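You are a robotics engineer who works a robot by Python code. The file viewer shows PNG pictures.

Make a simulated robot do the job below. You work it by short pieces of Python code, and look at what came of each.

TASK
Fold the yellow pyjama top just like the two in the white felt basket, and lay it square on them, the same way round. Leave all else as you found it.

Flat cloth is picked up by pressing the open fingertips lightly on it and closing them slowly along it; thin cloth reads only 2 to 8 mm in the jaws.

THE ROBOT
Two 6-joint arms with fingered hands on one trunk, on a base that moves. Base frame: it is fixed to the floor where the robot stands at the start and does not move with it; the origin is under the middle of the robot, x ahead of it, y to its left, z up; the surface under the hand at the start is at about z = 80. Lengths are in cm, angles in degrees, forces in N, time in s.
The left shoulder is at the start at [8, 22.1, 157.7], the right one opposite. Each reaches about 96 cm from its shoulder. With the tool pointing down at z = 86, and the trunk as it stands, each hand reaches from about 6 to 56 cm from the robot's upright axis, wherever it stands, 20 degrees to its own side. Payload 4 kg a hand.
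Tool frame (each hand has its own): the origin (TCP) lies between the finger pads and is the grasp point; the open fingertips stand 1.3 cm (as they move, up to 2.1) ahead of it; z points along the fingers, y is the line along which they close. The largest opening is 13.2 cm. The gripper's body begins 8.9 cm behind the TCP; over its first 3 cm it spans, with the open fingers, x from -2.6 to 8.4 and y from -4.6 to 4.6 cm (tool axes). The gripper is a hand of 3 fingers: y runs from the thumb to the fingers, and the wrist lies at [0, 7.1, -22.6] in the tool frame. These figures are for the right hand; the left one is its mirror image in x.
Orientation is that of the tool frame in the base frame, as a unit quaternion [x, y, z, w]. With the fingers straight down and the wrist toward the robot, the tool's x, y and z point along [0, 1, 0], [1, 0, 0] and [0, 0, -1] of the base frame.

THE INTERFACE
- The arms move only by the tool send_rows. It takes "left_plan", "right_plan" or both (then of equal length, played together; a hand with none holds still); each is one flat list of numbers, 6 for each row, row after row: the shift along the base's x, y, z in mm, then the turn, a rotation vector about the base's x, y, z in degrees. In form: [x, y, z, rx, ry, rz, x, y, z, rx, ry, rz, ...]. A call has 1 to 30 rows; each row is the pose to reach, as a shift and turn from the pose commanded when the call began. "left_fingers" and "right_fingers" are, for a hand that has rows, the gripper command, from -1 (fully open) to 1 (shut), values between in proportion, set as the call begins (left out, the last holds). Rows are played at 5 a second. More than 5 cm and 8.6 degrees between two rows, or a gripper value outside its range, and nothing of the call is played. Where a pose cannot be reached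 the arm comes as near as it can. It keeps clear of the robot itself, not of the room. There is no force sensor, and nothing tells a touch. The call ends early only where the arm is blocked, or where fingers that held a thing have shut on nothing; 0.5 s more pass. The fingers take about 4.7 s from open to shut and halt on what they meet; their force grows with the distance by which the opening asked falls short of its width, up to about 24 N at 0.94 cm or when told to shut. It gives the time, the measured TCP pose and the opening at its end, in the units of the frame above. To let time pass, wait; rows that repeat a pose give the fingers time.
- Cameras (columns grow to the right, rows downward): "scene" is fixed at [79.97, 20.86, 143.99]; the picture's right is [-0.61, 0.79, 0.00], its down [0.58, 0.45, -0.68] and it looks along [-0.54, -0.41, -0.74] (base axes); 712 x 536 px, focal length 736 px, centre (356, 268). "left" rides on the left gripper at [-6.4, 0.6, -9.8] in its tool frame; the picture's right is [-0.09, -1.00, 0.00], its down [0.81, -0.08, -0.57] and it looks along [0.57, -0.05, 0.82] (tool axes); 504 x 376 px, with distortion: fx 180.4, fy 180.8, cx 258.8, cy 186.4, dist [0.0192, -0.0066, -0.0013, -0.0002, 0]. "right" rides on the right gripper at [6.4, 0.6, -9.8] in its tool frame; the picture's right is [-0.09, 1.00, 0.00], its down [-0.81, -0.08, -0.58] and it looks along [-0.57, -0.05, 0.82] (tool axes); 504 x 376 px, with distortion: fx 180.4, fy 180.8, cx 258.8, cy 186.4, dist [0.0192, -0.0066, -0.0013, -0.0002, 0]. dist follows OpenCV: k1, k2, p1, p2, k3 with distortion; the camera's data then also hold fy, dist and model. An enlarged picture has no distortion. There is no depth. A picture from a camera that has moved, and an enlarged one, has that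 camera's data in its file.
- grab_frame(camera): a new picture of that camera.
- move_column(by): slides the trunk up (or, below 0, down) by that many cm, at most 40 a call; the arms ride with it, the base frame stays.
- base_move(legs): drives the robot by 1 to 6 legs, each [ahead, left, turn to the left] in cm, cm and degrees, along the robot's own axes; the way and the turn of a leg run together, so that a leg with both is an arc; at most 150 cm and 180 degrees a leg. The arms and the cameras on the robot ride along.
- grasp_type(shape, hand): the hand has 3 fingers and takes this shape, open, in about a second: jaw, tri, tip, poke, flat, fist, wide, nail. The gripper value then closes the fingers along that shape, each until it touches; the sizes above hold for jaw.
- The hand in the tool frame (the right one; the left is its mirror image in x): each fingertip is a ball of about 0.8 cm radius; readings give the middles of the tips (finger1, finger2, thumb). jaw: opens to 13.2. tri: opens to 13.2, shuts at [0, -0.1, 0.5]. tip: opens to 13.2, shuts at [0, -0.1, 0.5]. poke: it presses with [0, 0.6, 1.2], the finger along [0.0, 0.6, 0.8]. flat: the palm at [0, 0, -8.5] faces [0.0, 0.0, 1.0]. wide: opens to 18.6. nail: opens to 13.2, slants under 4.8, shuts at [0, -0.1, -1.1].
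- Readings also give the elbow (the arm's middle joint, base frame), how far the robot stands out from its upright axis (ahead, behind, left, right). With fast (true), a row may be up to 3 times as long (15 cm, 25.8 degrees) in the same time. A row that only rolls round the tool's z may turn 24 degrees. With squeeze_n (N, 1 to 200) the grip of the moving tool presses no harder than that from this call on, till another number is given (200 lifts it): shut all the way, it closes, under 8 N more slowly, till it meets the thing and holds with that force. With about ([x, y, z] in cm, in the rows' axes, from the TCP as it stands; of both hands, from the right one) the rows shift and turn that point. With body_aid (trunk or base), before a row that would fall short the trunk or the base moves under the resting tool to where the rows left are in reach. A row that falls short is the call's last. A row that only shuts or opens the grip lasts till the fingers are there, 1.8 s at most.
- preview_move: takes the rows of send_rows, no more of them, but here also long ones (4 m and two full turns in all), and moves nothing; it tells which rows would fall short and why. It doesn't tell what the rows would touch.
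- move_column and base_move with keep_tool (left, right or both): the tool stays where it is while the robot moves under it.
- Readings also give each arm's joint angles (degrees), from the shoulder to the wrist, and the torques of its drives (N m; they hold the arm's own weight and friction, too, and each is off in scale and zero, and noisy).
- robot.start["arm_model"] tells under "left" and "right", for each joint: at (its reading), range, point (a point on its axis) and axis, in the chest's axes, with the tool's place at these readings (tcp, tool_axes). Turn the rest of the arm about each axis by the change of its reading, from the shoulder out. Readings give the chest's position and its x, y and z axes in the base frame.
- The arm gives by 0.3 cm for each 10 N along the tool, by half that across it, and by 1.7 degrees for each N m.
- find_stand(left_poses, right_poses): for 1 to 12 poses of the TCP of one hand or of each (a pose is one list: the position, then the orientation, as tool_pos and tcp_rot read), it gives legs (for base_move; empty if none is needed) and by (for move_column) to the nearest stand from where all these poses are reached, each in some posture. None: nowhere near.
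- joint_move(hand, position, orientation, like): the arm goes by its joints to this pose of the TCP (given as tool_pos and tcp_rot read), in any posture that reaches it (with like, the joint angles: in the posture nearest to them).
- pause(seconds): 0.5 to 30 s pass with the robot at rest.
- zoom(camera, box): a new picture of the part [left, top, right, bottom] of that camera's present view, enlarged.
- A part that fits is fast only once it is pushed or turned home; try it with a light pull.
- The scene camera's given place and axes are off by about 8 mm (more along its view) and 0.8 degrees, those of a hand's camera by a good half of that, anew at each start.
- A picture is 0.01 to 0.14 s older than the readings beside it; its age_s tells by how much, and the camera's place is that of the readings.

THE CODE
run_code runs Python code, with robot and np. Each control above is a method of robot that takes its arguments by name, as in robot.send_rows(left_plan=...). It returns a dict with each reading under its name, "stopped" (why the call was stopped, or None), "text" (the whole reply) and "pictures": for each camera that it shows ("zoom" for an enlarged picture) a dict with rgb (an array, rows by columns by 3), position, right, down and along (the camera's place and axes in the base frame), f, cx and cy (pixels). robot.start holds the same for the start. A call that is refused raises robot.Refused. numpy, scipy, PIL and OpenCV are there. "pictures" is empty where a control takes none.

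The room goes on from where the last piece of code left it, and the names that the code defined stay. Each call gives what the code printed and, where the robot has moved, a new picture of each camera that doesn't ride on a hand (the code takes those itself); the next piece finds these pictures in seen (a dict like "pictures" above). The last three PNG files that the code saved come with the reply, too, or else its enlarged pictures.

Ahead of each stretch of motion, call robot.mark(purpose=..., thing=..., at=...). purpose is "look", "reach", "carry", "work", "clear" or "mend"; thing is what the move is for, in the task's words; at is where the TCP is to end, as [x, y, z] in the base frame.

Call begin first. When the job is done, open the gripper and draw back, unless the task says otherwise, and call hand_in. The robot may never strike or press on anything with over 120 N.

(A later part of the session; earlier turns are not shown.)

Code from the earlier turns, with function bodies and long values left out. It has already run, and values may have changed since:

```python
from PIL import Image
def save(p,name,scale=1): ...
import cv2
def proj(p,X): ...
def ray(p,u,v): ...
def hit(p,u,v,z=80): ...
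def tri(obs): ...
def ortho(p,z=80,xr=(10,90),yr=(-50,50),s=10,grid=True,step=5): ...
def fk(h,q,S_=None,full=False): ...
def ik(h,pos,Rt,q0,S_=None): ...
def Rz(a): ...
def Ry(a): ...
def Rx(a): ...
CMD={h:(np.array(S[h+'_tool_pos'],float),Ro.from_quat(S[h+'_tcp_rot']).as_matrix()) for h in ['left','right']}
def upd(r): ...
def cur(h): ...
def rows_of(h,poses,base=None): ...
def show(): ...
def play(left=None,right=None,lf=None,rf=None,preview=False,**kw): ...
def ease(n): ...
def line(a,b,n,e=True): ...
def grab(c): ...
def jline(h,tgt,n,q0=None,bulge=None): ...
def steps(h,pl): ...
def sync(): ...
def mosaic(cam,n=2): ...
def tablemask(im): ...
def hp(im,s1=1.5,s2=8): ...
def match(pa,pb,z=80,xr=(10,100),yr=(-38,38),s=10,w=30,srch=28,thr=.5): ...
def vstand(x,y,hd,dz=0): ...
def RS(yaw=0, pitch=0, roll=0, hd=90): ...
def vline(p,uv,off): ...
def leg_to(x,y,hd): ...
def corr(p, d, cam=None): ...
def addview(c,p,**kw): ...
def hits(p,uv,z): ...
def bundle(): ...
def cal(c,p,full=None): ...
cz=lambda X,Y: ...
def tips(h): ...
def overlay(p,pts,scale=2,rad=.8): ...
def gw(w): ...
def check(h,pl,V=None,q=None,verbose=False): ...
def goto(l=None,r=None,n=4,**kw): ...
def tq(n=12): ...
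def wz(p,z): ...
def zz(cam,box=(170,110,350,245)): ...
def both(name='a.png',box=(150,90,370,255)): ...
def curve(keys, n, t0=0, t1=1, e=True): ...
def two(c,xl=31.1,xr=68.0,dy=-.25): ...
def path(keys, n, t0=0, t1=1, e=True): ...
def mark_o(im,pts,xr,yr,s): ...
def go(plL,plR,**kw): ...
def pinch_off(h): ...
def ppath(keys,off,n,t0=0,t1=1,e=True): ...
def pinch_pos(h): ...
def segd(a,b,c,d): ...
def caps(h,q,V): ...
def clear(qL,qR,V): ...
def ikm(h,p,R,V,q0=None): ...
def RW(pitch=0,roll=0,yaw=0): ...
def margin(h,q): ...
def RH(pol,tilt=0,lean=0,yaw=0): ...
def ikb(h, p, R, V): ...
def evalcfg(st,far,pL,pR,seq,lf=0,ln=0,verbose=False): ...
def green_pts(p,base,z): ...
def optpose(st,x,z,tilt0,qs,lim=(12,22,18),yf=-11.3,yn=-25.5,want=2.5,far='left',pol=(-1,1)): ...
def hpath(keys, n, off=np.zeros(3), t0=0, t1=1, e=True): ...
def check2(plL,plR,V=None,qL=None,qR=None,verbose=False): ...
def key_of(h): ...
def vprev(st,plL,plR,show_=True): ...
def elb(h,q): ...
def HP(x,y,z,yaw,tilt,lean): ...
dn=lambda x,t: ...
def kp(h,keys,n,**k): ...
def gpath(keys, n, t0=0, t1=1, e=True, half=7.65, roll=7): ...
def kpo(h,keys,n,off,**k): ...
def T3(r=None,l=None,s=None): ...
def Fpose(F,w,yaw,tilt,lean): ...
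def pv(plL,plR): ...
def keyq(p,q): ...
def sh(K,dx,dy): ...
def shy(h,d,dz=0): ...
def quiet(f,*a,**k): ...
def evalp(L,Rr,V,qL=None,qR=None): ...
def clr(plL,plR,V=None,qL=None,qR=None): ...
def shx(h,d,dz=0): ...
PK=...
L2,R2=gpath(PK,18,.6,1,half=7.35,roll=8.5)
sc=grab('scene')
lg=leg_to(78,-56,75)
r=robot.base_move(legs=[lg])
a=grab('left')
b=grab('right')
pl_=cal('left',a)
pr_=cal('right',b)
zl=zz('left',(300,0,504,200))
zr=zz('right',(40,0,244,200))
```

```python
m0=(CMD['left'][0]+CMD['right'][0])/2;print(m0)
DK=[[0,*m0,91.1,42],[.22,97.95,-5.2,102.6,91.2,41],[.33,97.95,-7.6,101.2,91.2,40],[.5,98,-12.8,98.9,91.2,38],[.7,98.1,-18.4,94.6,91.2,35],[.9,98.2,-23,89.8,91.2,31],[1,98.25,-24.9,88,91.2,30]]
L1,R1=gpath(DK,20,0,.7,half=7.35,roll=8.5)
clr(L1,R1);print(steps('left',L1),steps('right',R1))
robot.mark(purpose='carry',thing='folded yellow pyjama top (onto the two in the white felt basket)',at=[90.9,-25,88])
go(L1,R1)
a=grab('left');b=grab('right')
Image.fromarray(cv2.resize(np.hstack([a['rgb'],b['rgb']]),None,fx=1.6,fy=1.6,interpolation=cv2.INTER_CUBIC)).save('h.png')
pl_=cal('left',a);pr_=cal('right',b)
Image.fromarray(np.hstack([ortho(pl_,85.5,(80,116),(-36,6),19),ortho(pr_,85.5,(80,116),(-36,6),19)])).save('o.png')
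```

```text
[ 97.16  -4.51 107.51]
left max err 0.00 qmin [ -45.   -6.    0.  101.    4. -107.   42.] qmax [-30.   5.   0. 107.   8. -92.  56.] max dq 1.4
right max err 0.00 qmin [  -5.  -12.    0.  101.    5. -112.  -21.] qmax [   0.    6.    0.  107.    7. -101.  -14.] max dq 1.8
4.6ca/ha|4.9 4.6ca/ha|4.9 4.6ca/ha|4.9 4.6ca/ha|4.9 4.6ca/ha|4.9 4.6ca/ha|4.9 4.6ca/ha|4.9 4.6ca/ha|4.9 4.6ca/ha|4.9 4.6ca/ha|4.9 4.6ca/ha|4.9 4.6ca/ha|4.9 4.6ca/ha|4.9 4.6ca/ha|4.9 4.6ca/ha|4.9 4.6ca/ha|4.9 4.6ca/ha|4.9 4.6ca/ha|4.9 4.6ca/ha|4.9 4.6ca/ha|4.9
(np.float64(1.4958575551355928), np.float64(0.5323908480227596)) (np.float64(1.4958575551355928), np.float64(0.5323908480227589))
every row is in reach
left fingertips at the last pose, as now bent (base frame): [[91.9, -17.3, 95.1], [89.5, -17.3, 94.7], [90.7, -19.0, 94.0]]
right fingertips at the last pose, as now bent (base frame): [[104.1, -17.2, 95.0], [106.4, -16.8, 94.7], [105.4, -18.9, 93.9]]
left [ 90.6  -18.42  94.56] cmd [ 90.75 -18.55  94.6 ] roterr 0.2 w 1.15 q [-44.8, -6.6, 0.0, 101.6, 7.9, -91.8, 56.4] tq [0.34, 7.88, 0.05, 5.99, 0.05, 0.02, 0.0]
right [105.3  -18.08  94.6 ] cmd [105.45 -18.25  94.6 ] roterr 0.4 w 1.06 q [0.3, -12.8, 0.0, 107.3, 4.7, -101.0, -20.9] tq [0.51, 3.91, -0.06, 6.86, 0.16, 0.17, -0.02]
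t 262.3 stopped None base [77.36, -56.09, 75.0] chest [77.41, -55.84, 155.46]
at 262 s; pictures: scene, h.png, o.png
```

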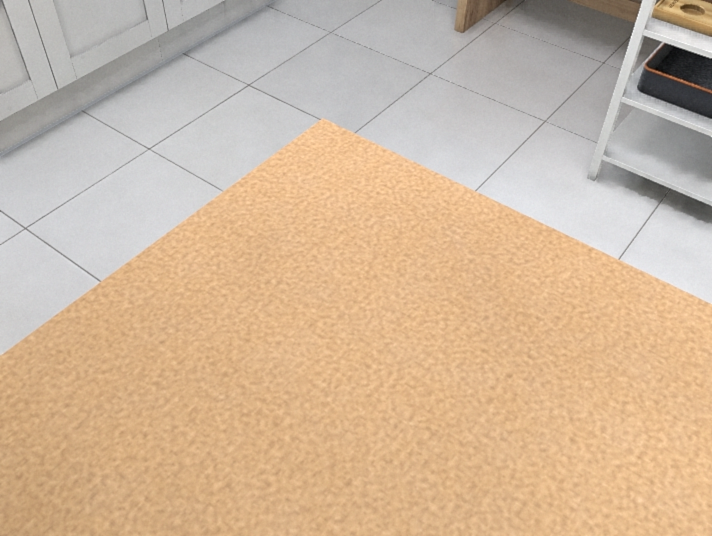

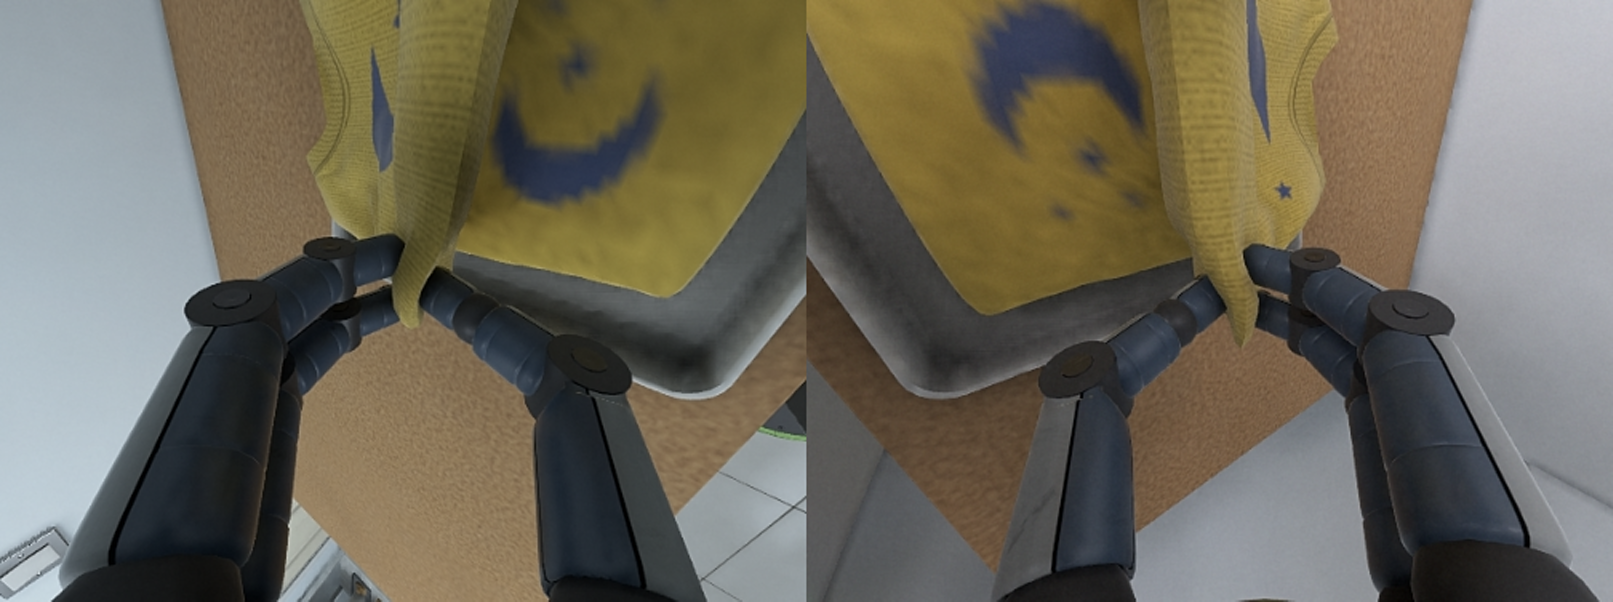

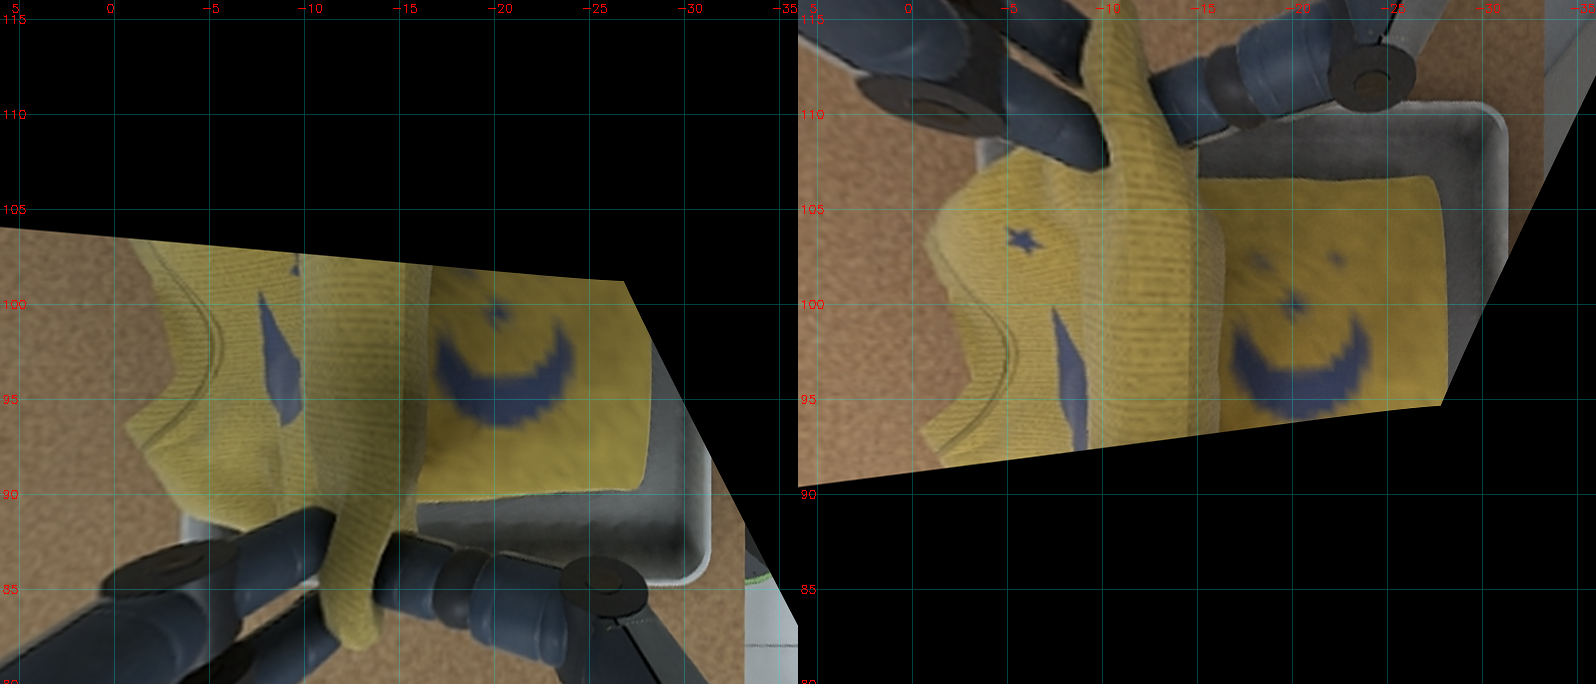

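```python
DK=[[0,98.1,-18.4,94.6,91.2,35],[.55,98.25,-22.8,91,91.2,32],[1,98.35,-25.0,88.8,91.2,30]]
L1,R1=gpath(DK,9,half=7.35,roll=8.5)
go(L1,R1)
a=grab('left');b=grab('right')
Image.fromarray(cv2.resize(np.hstack([a['rgb'],b['rgb']]),None,fx=1.6,fy=1.6,interpolation=cv2.INTER_CUBIC)).save('h.png')
pl_=cal('left',a);pr_=cal('right',b);print(pl_['position'])
Image.fromarray(np.hstack([ortho(pl_,85.5,(80,116),(-36,6),19),ortho(pr_,85.5,(80,116),(-36,6),19)])).save('o.png')
zl=zz('left',(130,0,330,200));zr=zz('right',(200,0,400,200))
Image.fromarray(cv2.resize(np.hstack([zl['rgb'],zr['rgb']]),None,fx=1.6,fy=1.6,interpolation=cv2.INTER_CUBIC)).save('z.png')
```

```text
every row is in reach
left fingertips at the last pose, as now bent (base frame): [[92.1, -24.0, 89.1], [89.7, -23.9, 88.8], [90.9, -25.7, 88.3]]
right fingertips at the last pose, as now bent (base frame): [[104.3, -23.8, 89.1], [106.7, -23.4, 88.8], [105.6, -25.5, 88.1]]
left [ 90.88 -25.05  88.79] cmd [ 91.   -25.15  88.8 ] roterr 0.2 w 1.15 q [-52.4, -8.7, 0.0, 94.7, 11.9, -83.6, 62.9] tq [-0.32, 6.51, 0.14, 5.79, 0.13, 0.06, 0.11]
right [105.57 -24.74  88.79] cmd [105.7  -24.85  88.8 ] roterr 0.1 w 1.06 q [3.8, -18.3, 0.0, 102.9, 2.7, -96.4, -25.0] tq [0.01, 2.07, 0.17, 6.2, 0.16, -0.1, -0.03]
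t 264.6 stopped None base [77.36, -56.09, 75.0] chest [77.41, -55.86, 155.46]
[ 95.67 -29.75  98.07]
at 265 s; pictures: scene, h.png, o.png, z.png
```

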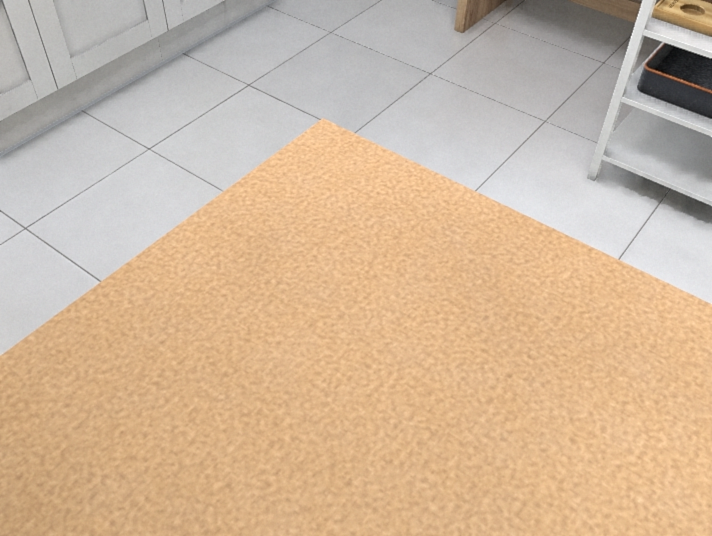

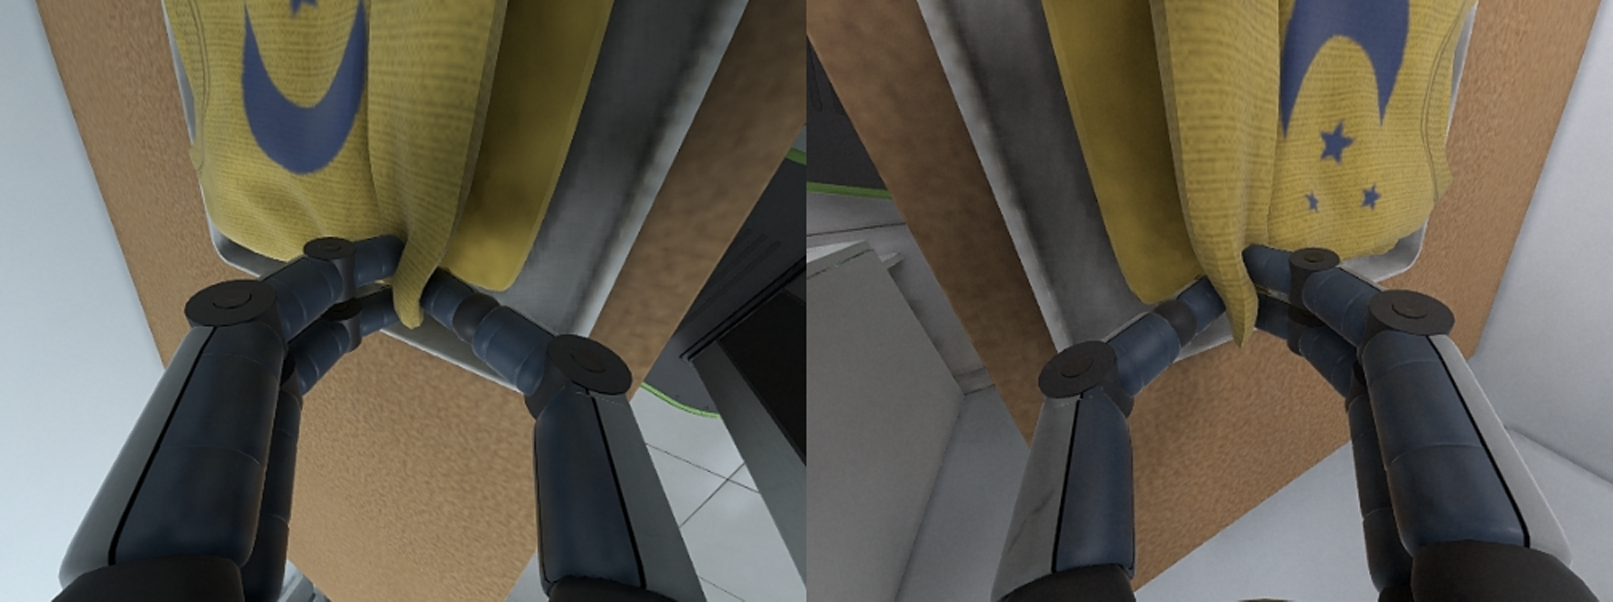

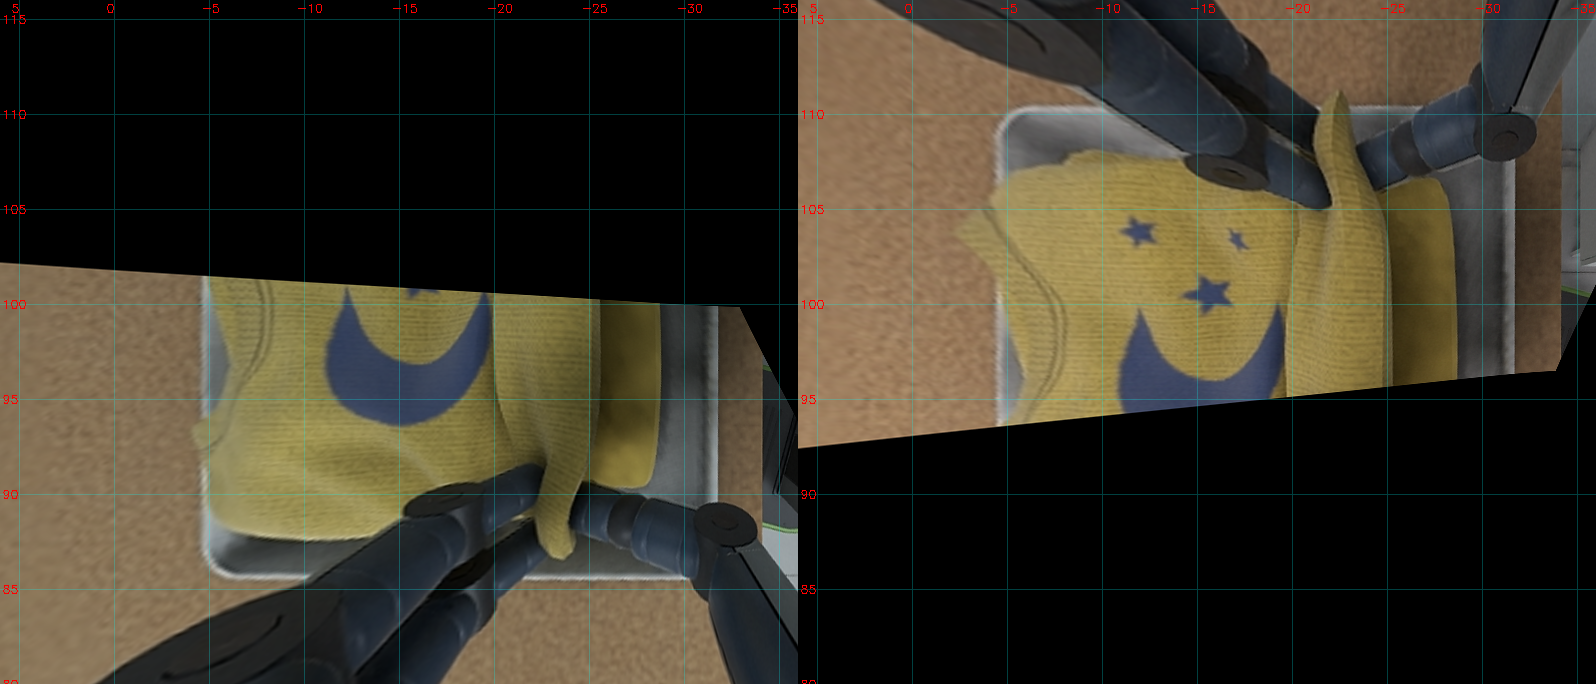

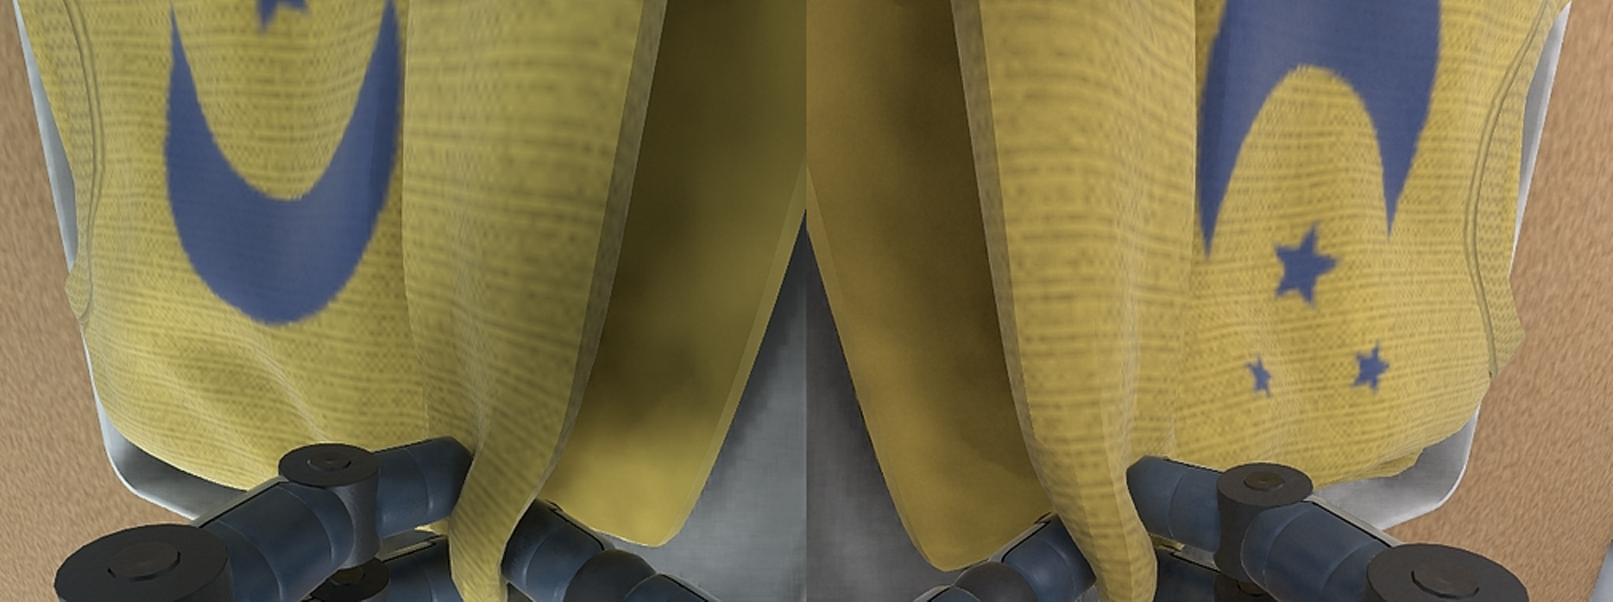

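```python
cl=cal('left',zl,a);cr=cal('right',zr,b)
def T2(l,r): 
    X,e=tri([(cl,l[0]/1.6,l[1]/1.6),(cr,(r[0]-806)/1.6,r[1]/1.6)]);return X.round(2),e
print('moon tip collar side',T2((176,8),(1390,240)))
print('moon inner apex',T2((275,199),(1305,66)))
for z in (86,86.5,87,87.5):
    print(z,'Ltip',hit(cl,64/1.6,280/1.6,z).round(1),'Rtip',hit(cr,(1527-806)/1.6,335/1.6,z).round(1),'star',hit(cr,(1303-806)/1.6,268/1.6,z).round(1),'Lsh',hit(cl,100/1.6,395/1.6,z).round(1),'Rsh',hit(cr,(1480-806)/1.6,410/1.6,z).round(1))
Image.fromarray(np.hstack([ortho(pl_,86.7,(82,114),(-34,0),23),ortho(pr_,86.7,(82,114),(-34,0),23)])).save('o.png')
```

```text
moon tip collar side (array([100.08, -15.05,  87.58]), [0.16, 0.16])
moon inner apex (array([ 96.64, -17.94,  87.33]), [0.12, 0.12])
86 Ltip [93.7 -5.3 86. ] Rtip [103.7  -3.   86. ] star [100.6 -16.2  86. ] Lsh [89.8 -6.1 86. ] Rsh [106.3  -5.2  86. ]
86.5 Ltip [93.8 -6.3 86.5] Rtip [103.5  -4.1  86.5] star [100.6 -16.7  86.5] Lsh [90.  -7.1 86.5] Rsh [106.   -6.2  86.5]
87 Ltip [93.9 -7.3 87. ] Rtip [103.4  -5.2  87. ] star [100.6 -17.3  87. ] Lsh [90.3 -8.1 87. ] Rsh [105.8  -7.3  87. ]
87.5 Ltip [94.  -8.3 87.5] Rtip [103.3  -6.3  87.5] star [100.6 -17.9  87.5] Lsh [90.5 -9.  87.5] Rsh [105.6  -8.3  87.5]
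at 265 s; pictures: o.png
```

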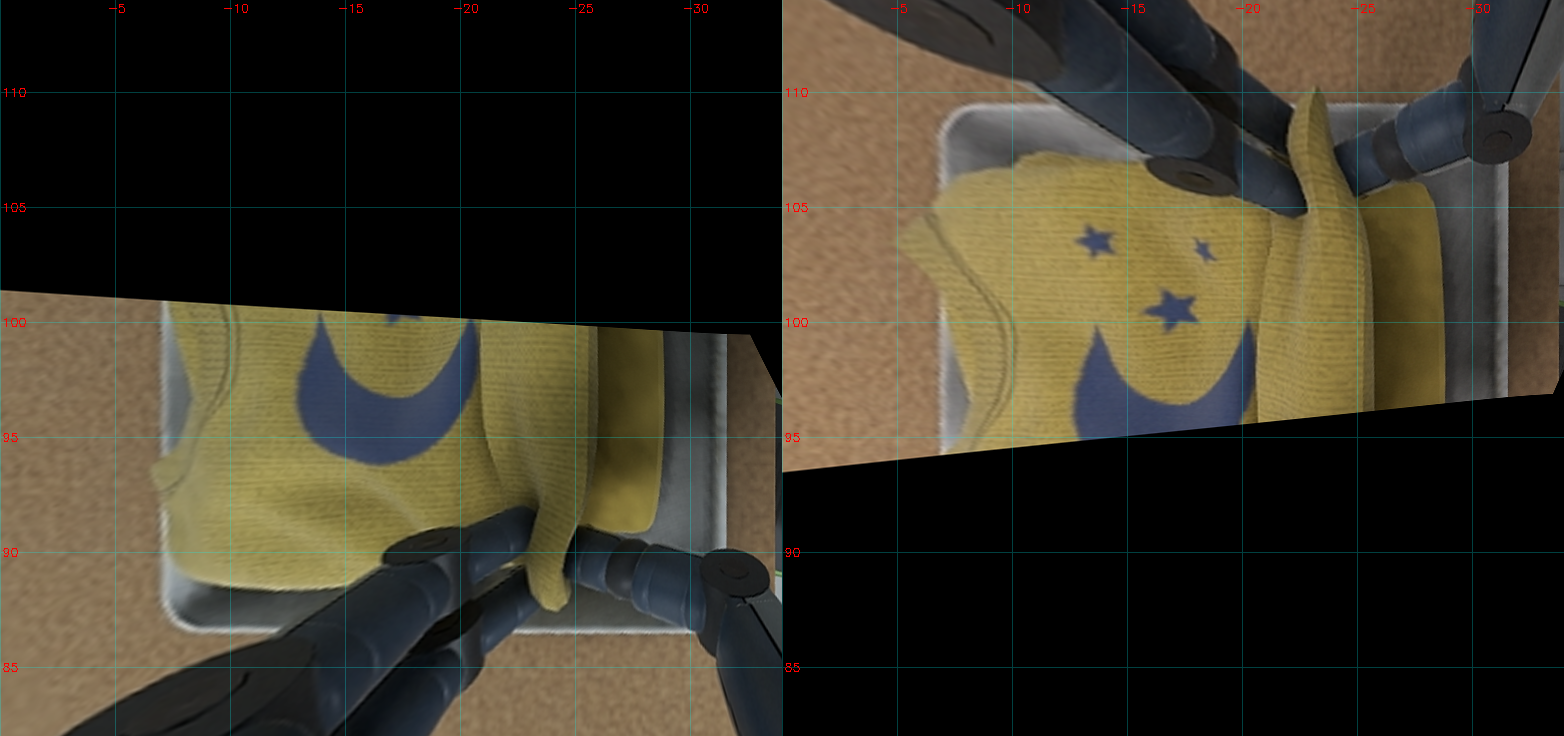

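```python
DK=[[0,98.35,-25.0,88.8,91.2,30],[.6,98.3,-26.1,88.1,91.2,30],[1,98.3,-26.5,87.4,91.2,30]]
L1,R1=gpath(DK,5,half=7.35,roll=8.5)
go(L1,R1)
a=grab('left');b=grab('right')
Image.fromarray(cv2.resize(np.hstack([a['rgb'],b['rgb']]),None,fx=1.6,fy=1.6,interpolation=cv2.INTER_CUBIC)).save('h.png')
pl_=cal('left',a);pr_=cal('right',b);print(pl_['position'])
Image.fromarray(np.hstack([ortho(pl_,87,(82,114),(-34,0),23),ortho(pr_,87,(82,114),(-34,0),23)])).save('o.png')
zl=zz('left',(130,0,330,200));zr=zz('right',(200,0,400,200))
Image.fromarray(cv2.resize(np.hstack([zl['rgb'],zr['rgb']]),None,fx=1.6,fy=1.6,interpolation=cv2.INTER_CUBIC)).save('z.png')
```

```text
every row is in reach
left fingertips at the last pose, as now bent (base frame): [[92.1, -25.5, 87.7], [89.7, -25.4, 87.4], [90.9, -27.2, 86.9]]
right fingertips at the last pose, as now bent (base frame): [[104.3, -25.3, 87.7], [106.6, -24.9, 87.4], [105.5, -27.0, 86.7]]
left [ 90.83 -26.53  87.4 ] cmd [ 90.95 -26.65  87.4 ] roterr 0.2 w 1.15 q [-54.9, -9.1, 0.0, 92.7, 11.9, -80.8, 64.8] tq [-0.46, 5.66, 0.12, 5.49, 0.15, 0.07, 0.11]
right [105.48 -26.19  87.39] cmd [105.65 -26.35  87.4 ] roterr 0.1 w 1.02 q [4.7, -19.8, 0.0, 101.6, 2.5, -93.6, -26.0] tq [-0.42, 0.93, 0.11, 6.39, 0.2, 0.05, 0.08]
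t 266.1 stopped None base [77.36, -56.09, 75.0] chest [77.4, -55.86, 155.46]
[ 95.62 -31.24  96.68]
at 267 s; pictures: scene, h.png, o.png, z.png
```

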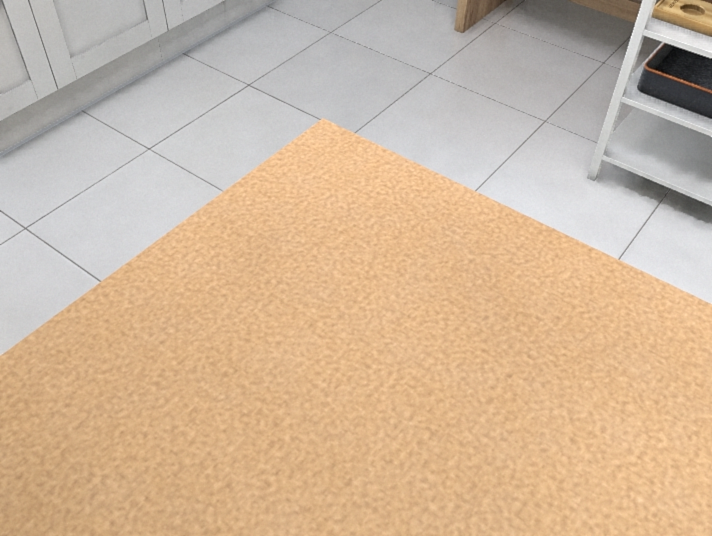

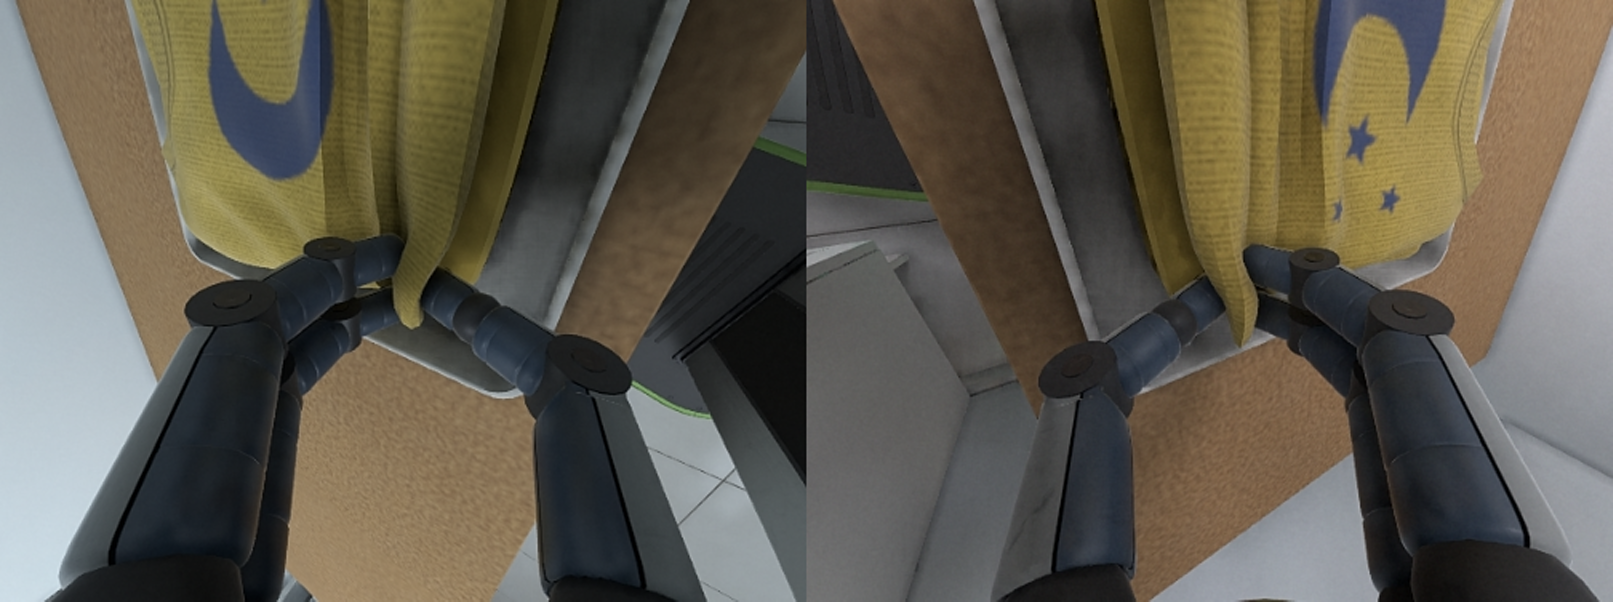

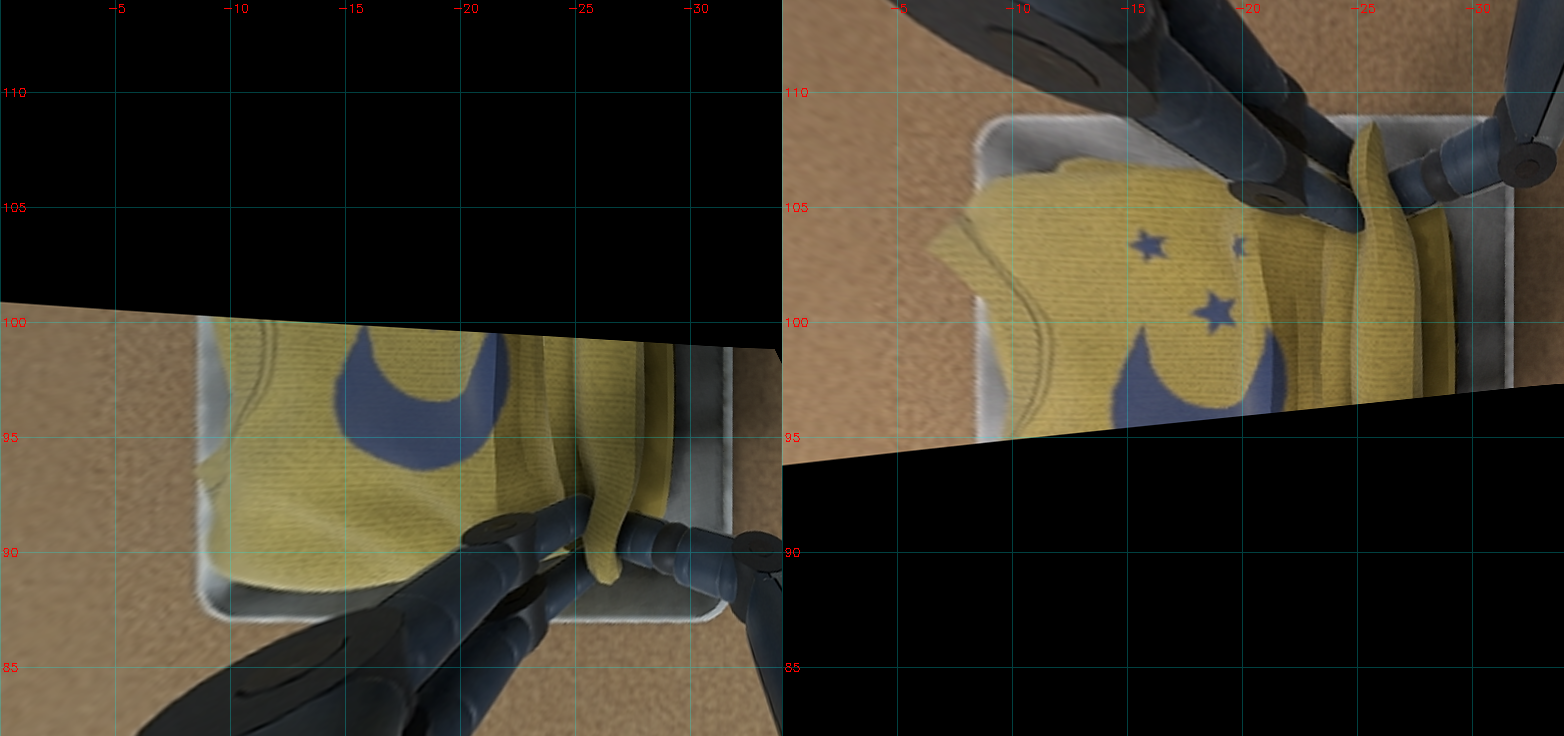

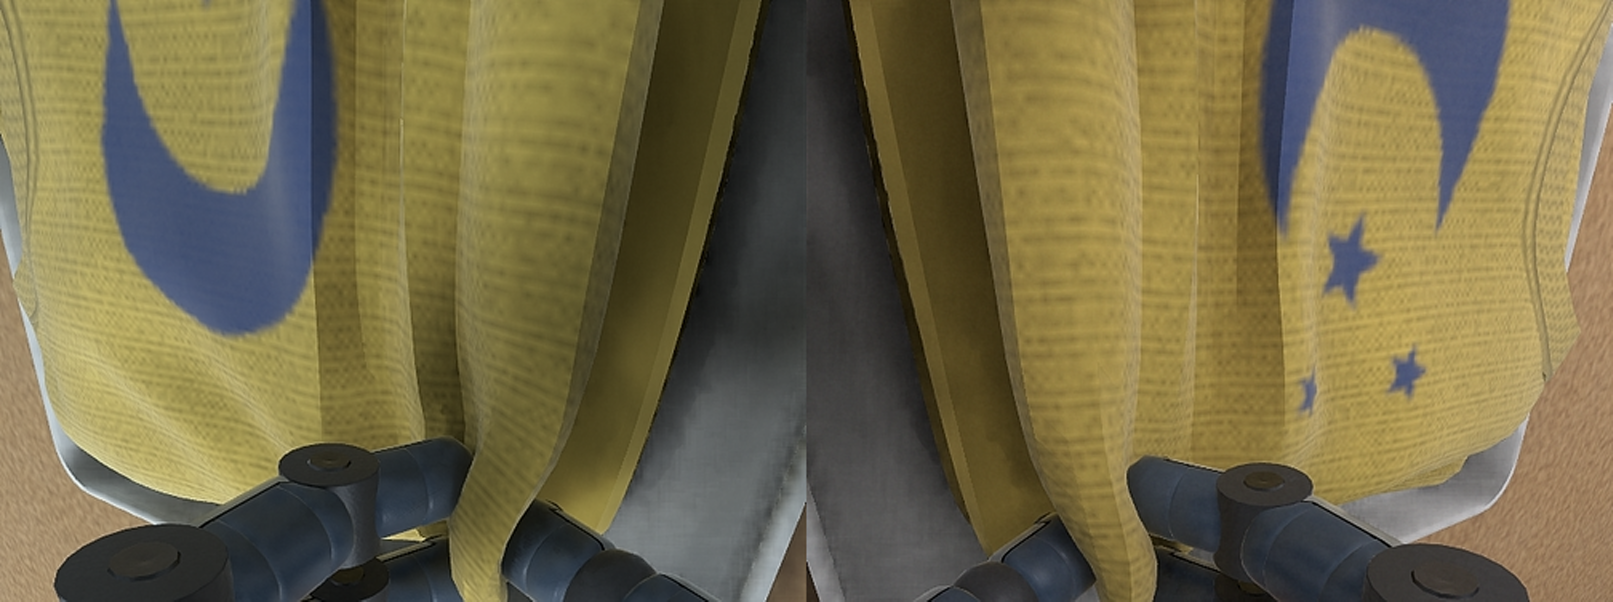

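```python
DK=[[0,98.3,-26.5,87.4,91.2,30],[.3,98.3,-27.2,87.6,91.2,23],[.72,98.35,-32,87.7,91.2,16],[.82,98.35,-32.4,89,91.2,17],[1,98.3,-30.5,94,91.2,25]]
L1,R1=gpath(DK,18,half=7.35,roll=8.5)
clr(L1,R1);t=pv(L1,R1);print(t)
print([((p+R@np.array([0,2.5,.5])).round(1)[1:],(p+R@np.array([0,-2.5,.45])).round(1)[1:]) for p,R in R1[3:15:2]])
if 'every row' in t:
    robot.mark(purpose='clear',thing='folded yellow pyjama top',at=[float(v) for v in L1[-1][0]])
    go(L1,R1,lf=gw(3.4),rf=gw(3.4))
    a=grab('left');b=grab('right')
    Image.fromarray(cv2.resize(np.hstack([a['rgb'],b['rgb']]),None,fx=1.6,fy=1.6,interpolation=cv2.INTER_CUBIC)).save('h.png')
    pl_=cal('left',a);pr_=cal('right',b);print(pl_['position'])
    Image.fromarray(np.hstack([ortho(pl_,86.7,(82,114),(-34,0),23),ortho(pr_,86.7,(82,114),(-34,0),23)])).save('o.png')
```

```text
left max err 0.00 qmin [-58. -11.   0.  92.  13. -93.  61.] qmax [-51.  -8.   0. 106.  25. -82.  71.] max dq 2.5
right max err 0.00 qmin [   3.  -24.    0.  100.   -3. -109.  -28.] qmax [  7. -17.   0. 116.   2. -95. -24.] max dq 2.7
4.6ha/ca|4.9 4.6ha/ca|4.9 4.6ha/ca|4.9 4.6ha/ca|4.9 4.6ha/ca|4.9 4.6ha/ca|4.9 4.6ha/ca|4.9 4.6ca/ha|4.9 4.6ca/ha|4.9 4.6ca/ha|4.9 4.6ca/ha|4.9 4.6ca/ha|4.9 4.6ca/ha|4.9 4.6ca/ha|4.9 4.6ca/ha|4.9 4.6ha/ca|4.9 4.6ha/ca|4.9 4.6ha/ca|4.9
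every row is in reach
[(array([-24.2,  88.2]), array([-28.7,  86. ])), (array([-24.5,  88.1]), array([-29.2,  86.2])), (array([-25.7,  88. ]), array([-30.4,  86.3])), (array([-27.7,  87.9]), array([-32.5,  86.5])), (array([-29.2,  87.9]), array([-34. ,  86.6])), (array([-29.7,  89.4]), array([-34.5,  87.9]))]
every row is in reach
left fingertips at the last pose, as now bent (base frame): [[92.1, -29.4, 94.2], [89.7, -29.4, 93.9], [90.9, -31.3, 93.5]]
right fingertips at the last pose, as now bent (base frame): [[104.3, -29.3, 94.2], [106.6, -28.9, 93.9], [105.5, -31.1, 93.4]]
left [ 90.78 -30.6   93.98] cmd [ 90.95 -30.65  94.  ] roterr 0.2 w 3.55 q [-58.2, -11.4, 0.0, 106.5, 16.6, -92.7, 71.1] tq [-0.51, 6.04, 0.17, 6.01, 0.03, -0.04, 0.07]
right [105.5  -30.32  94.01] cmd [105.65 -30.35  94.  ] roterr 0.4 w 3.36 q [6.1, -24.5, 0.0, 116.7, 0.0, -108.8, -26.8] tq [0.0, -0.22, 0.07, 6.86, 0.23, -0.13, -0.04]
t 271.5 stopped None base [77.36, -56.09, 75.0] chest [77.38, -55.91, 155.46]
[ 95.54 -34.42 103.66]
at 271 s; pictures: scene, h.png, o.png
```

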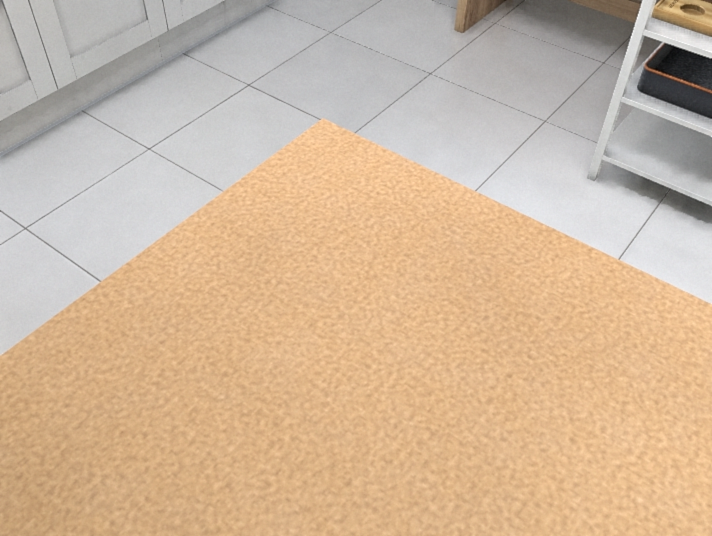

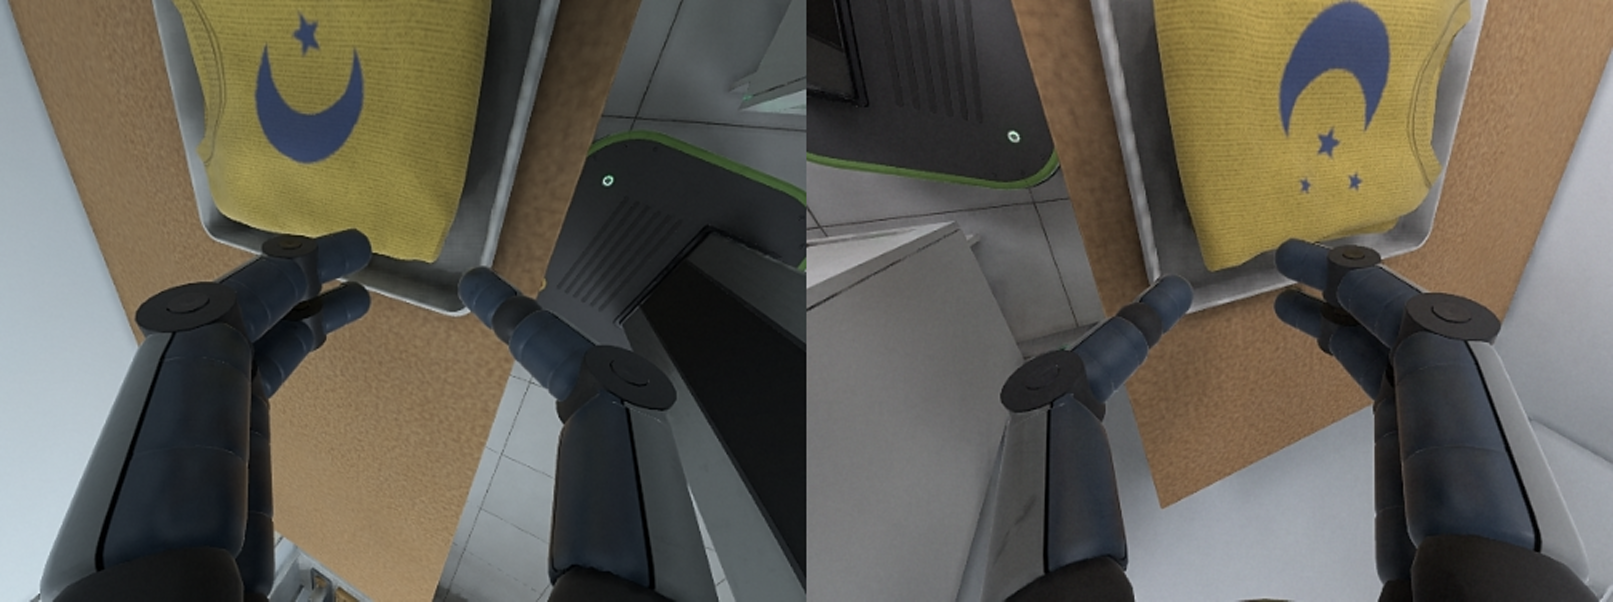

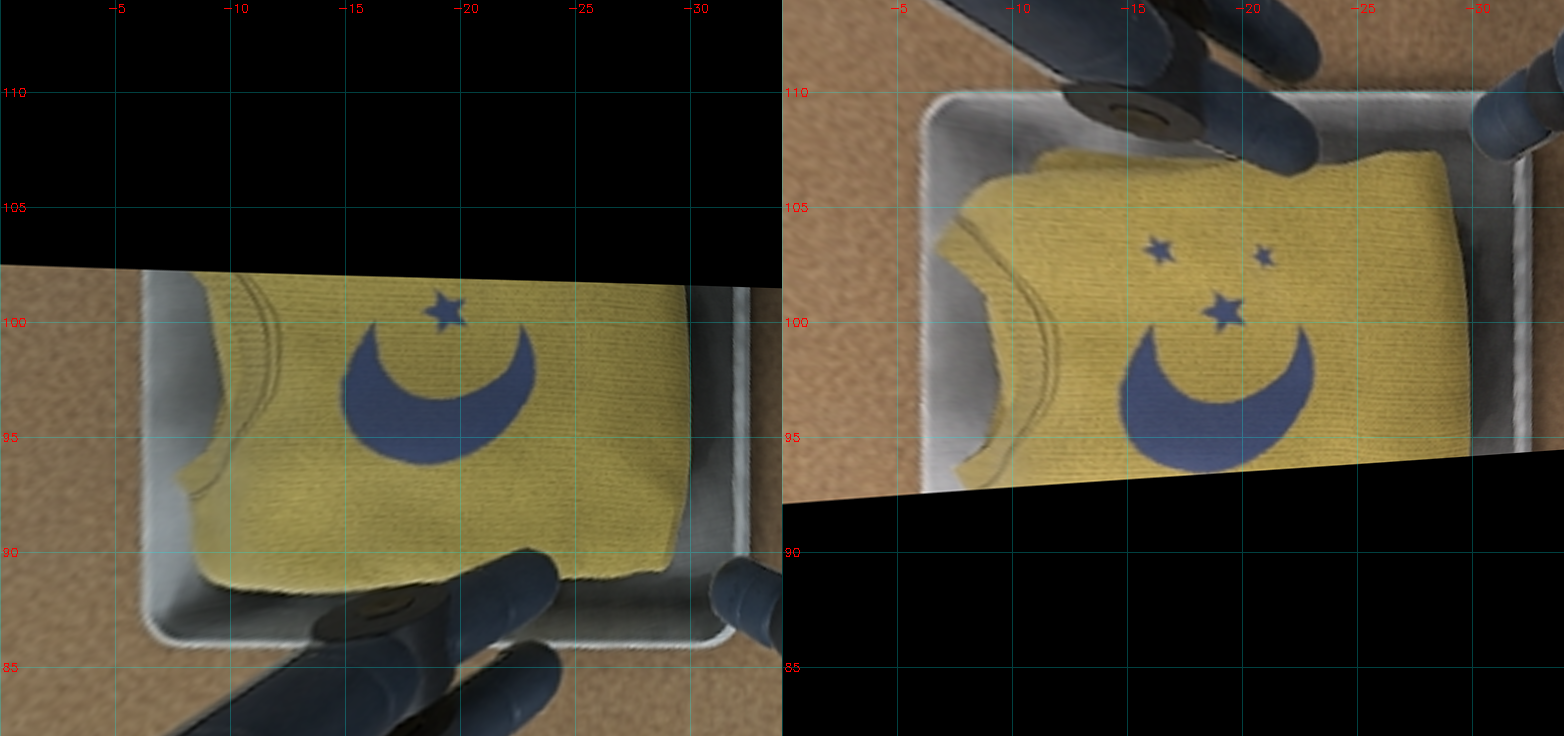

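```python
zl=zz('left',(85,0,335,205));zr=zz('right',(180,0,430,205))
save(zl,'zl.png',2);save(zr,'zr.png',2)
cl=cal('left',zl,a);cr=cal('right',zr,b)
```

```text
at 271 s; pictures: zl.png, zr.png
```

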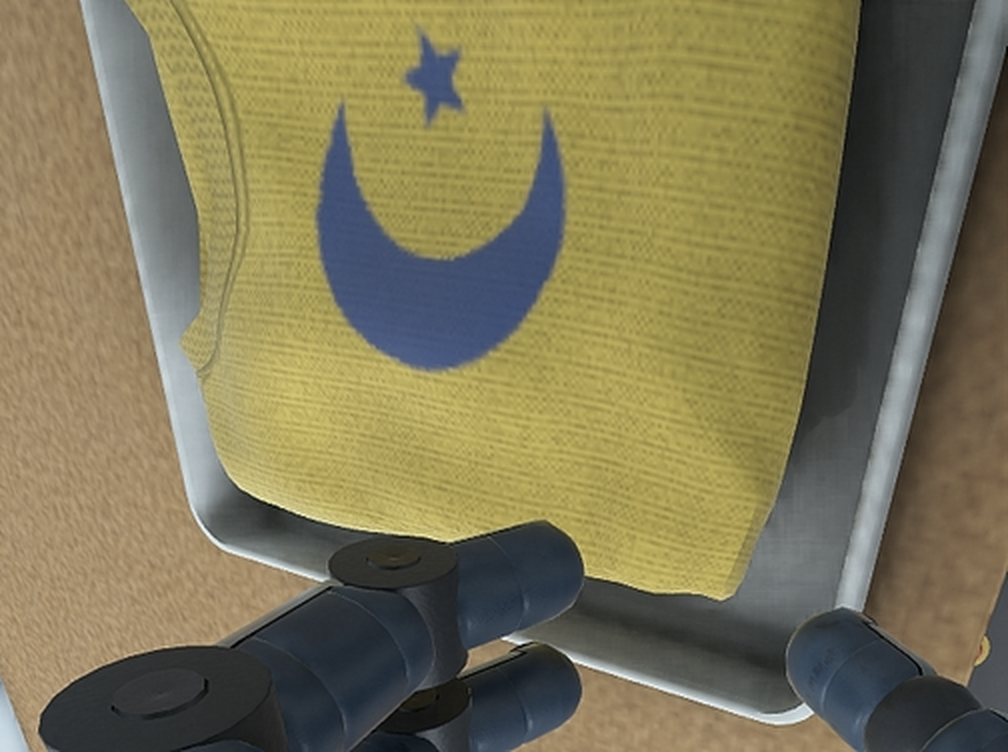

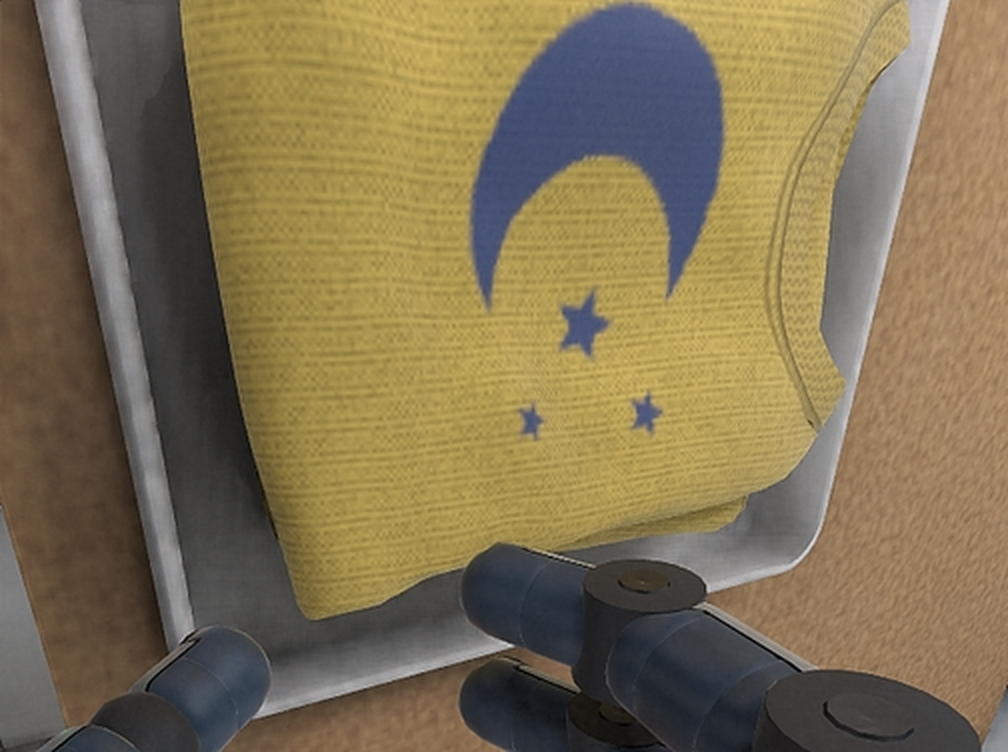

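```python
def T2(l,r): 
    X,e=tri([(cl,l[0]/2,l[1]/2),(cr,r[0]/2,r[1]/2)]);return X.round(2),e
print('moon tip collar side',T2((342,100),(668,300)))
print('moon tip fold side',T2((546,106),(490,312)))
print('star',T2((436,77),(583,324)))
print('left collar tip',T2((180,343),(911,42)))
for z in (85,85.5,86,86.5):
    print(z,'Rtip',hit(cr,846/2,383/2,z).round(1),'Lsh',hit(cl,238/2,488/2,z).round(1),'Rsh',hit(cr,785/2,478/2,z).round(1),'Rhem',hit(cr,742/2,518/2,z).round(1),'Lfold',hit(cl,730/2,598/2,z).round(1),'Rfold',hit(cr,308/2,618/2,z).round(1),'midfold',hit(cl,838/2,200/2,z).round(1))
Image.fromarray(np.hstack([ortho(pl_,84.5,(80,116),(-36,2),20),ortho(pr_,84.5,(80,116),(-36,2),20)])).save('o.png')
```

```text
moon tip collar side (array([ 99.99, -16.32,  86.88]), [0.11, 0.11])
moon tip fold side (array([ 99.95, -22.61,  86.78]), [0.11, 0.11])
star (array([100.43, -19.55,  86.95]), [0.1, 0.1])
left collar tip (array([93.11, -5.36, 85.36]), [0.1, 0.1])
85 Rtip [103.4  -3.8  85. ] Lsh [87.9 -6.8 85. ] Rsh [106.8  -6.3  85. ] Rhem [108.1  -8.5  85. ] Lfold [ 88.7 -28.5  85. ] Rfold [108.  -27.9  85. ] midfold [ 98.7 -29.6  85. ]
85.5 Rtip [103.3  -4.6  85.5] Lsh [88.1 -7.6 85.5] Rsh [106.6  -7.   85.5] Rhem [107.9  -9.2  85.5] Lfold [ 88.9 -28.7  85.5] Rfold [107.8 -28.1  85.5] midfold [ 98.7 -29.7  85.5]
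86 Rtip [103.2  -5.4  86. ] Lsh [88.3 -8.3 86. ] Rsh [106.5  -7.8  86. ] Rhem [107.7  -9.9  86. ] Lfold [ 89.  -28.8  86. ] Rfold [107.6 -28.2  86. ] midfold [ 98.6 -29.9  86. ]
86.5 Rtip [103.2  -6.2  86.5] Lsh [88.5 -9.  86.5] Rsh [106.3  -8.5  86.5] Rhem [107.5 -10.5  86.5] Lfold [ 89.2 -29.   86.5] Rfold [107.4 -28.4  86.5] midfold [ 98.5 -30.   86.5]
at 271 s; pictures: o.png
```

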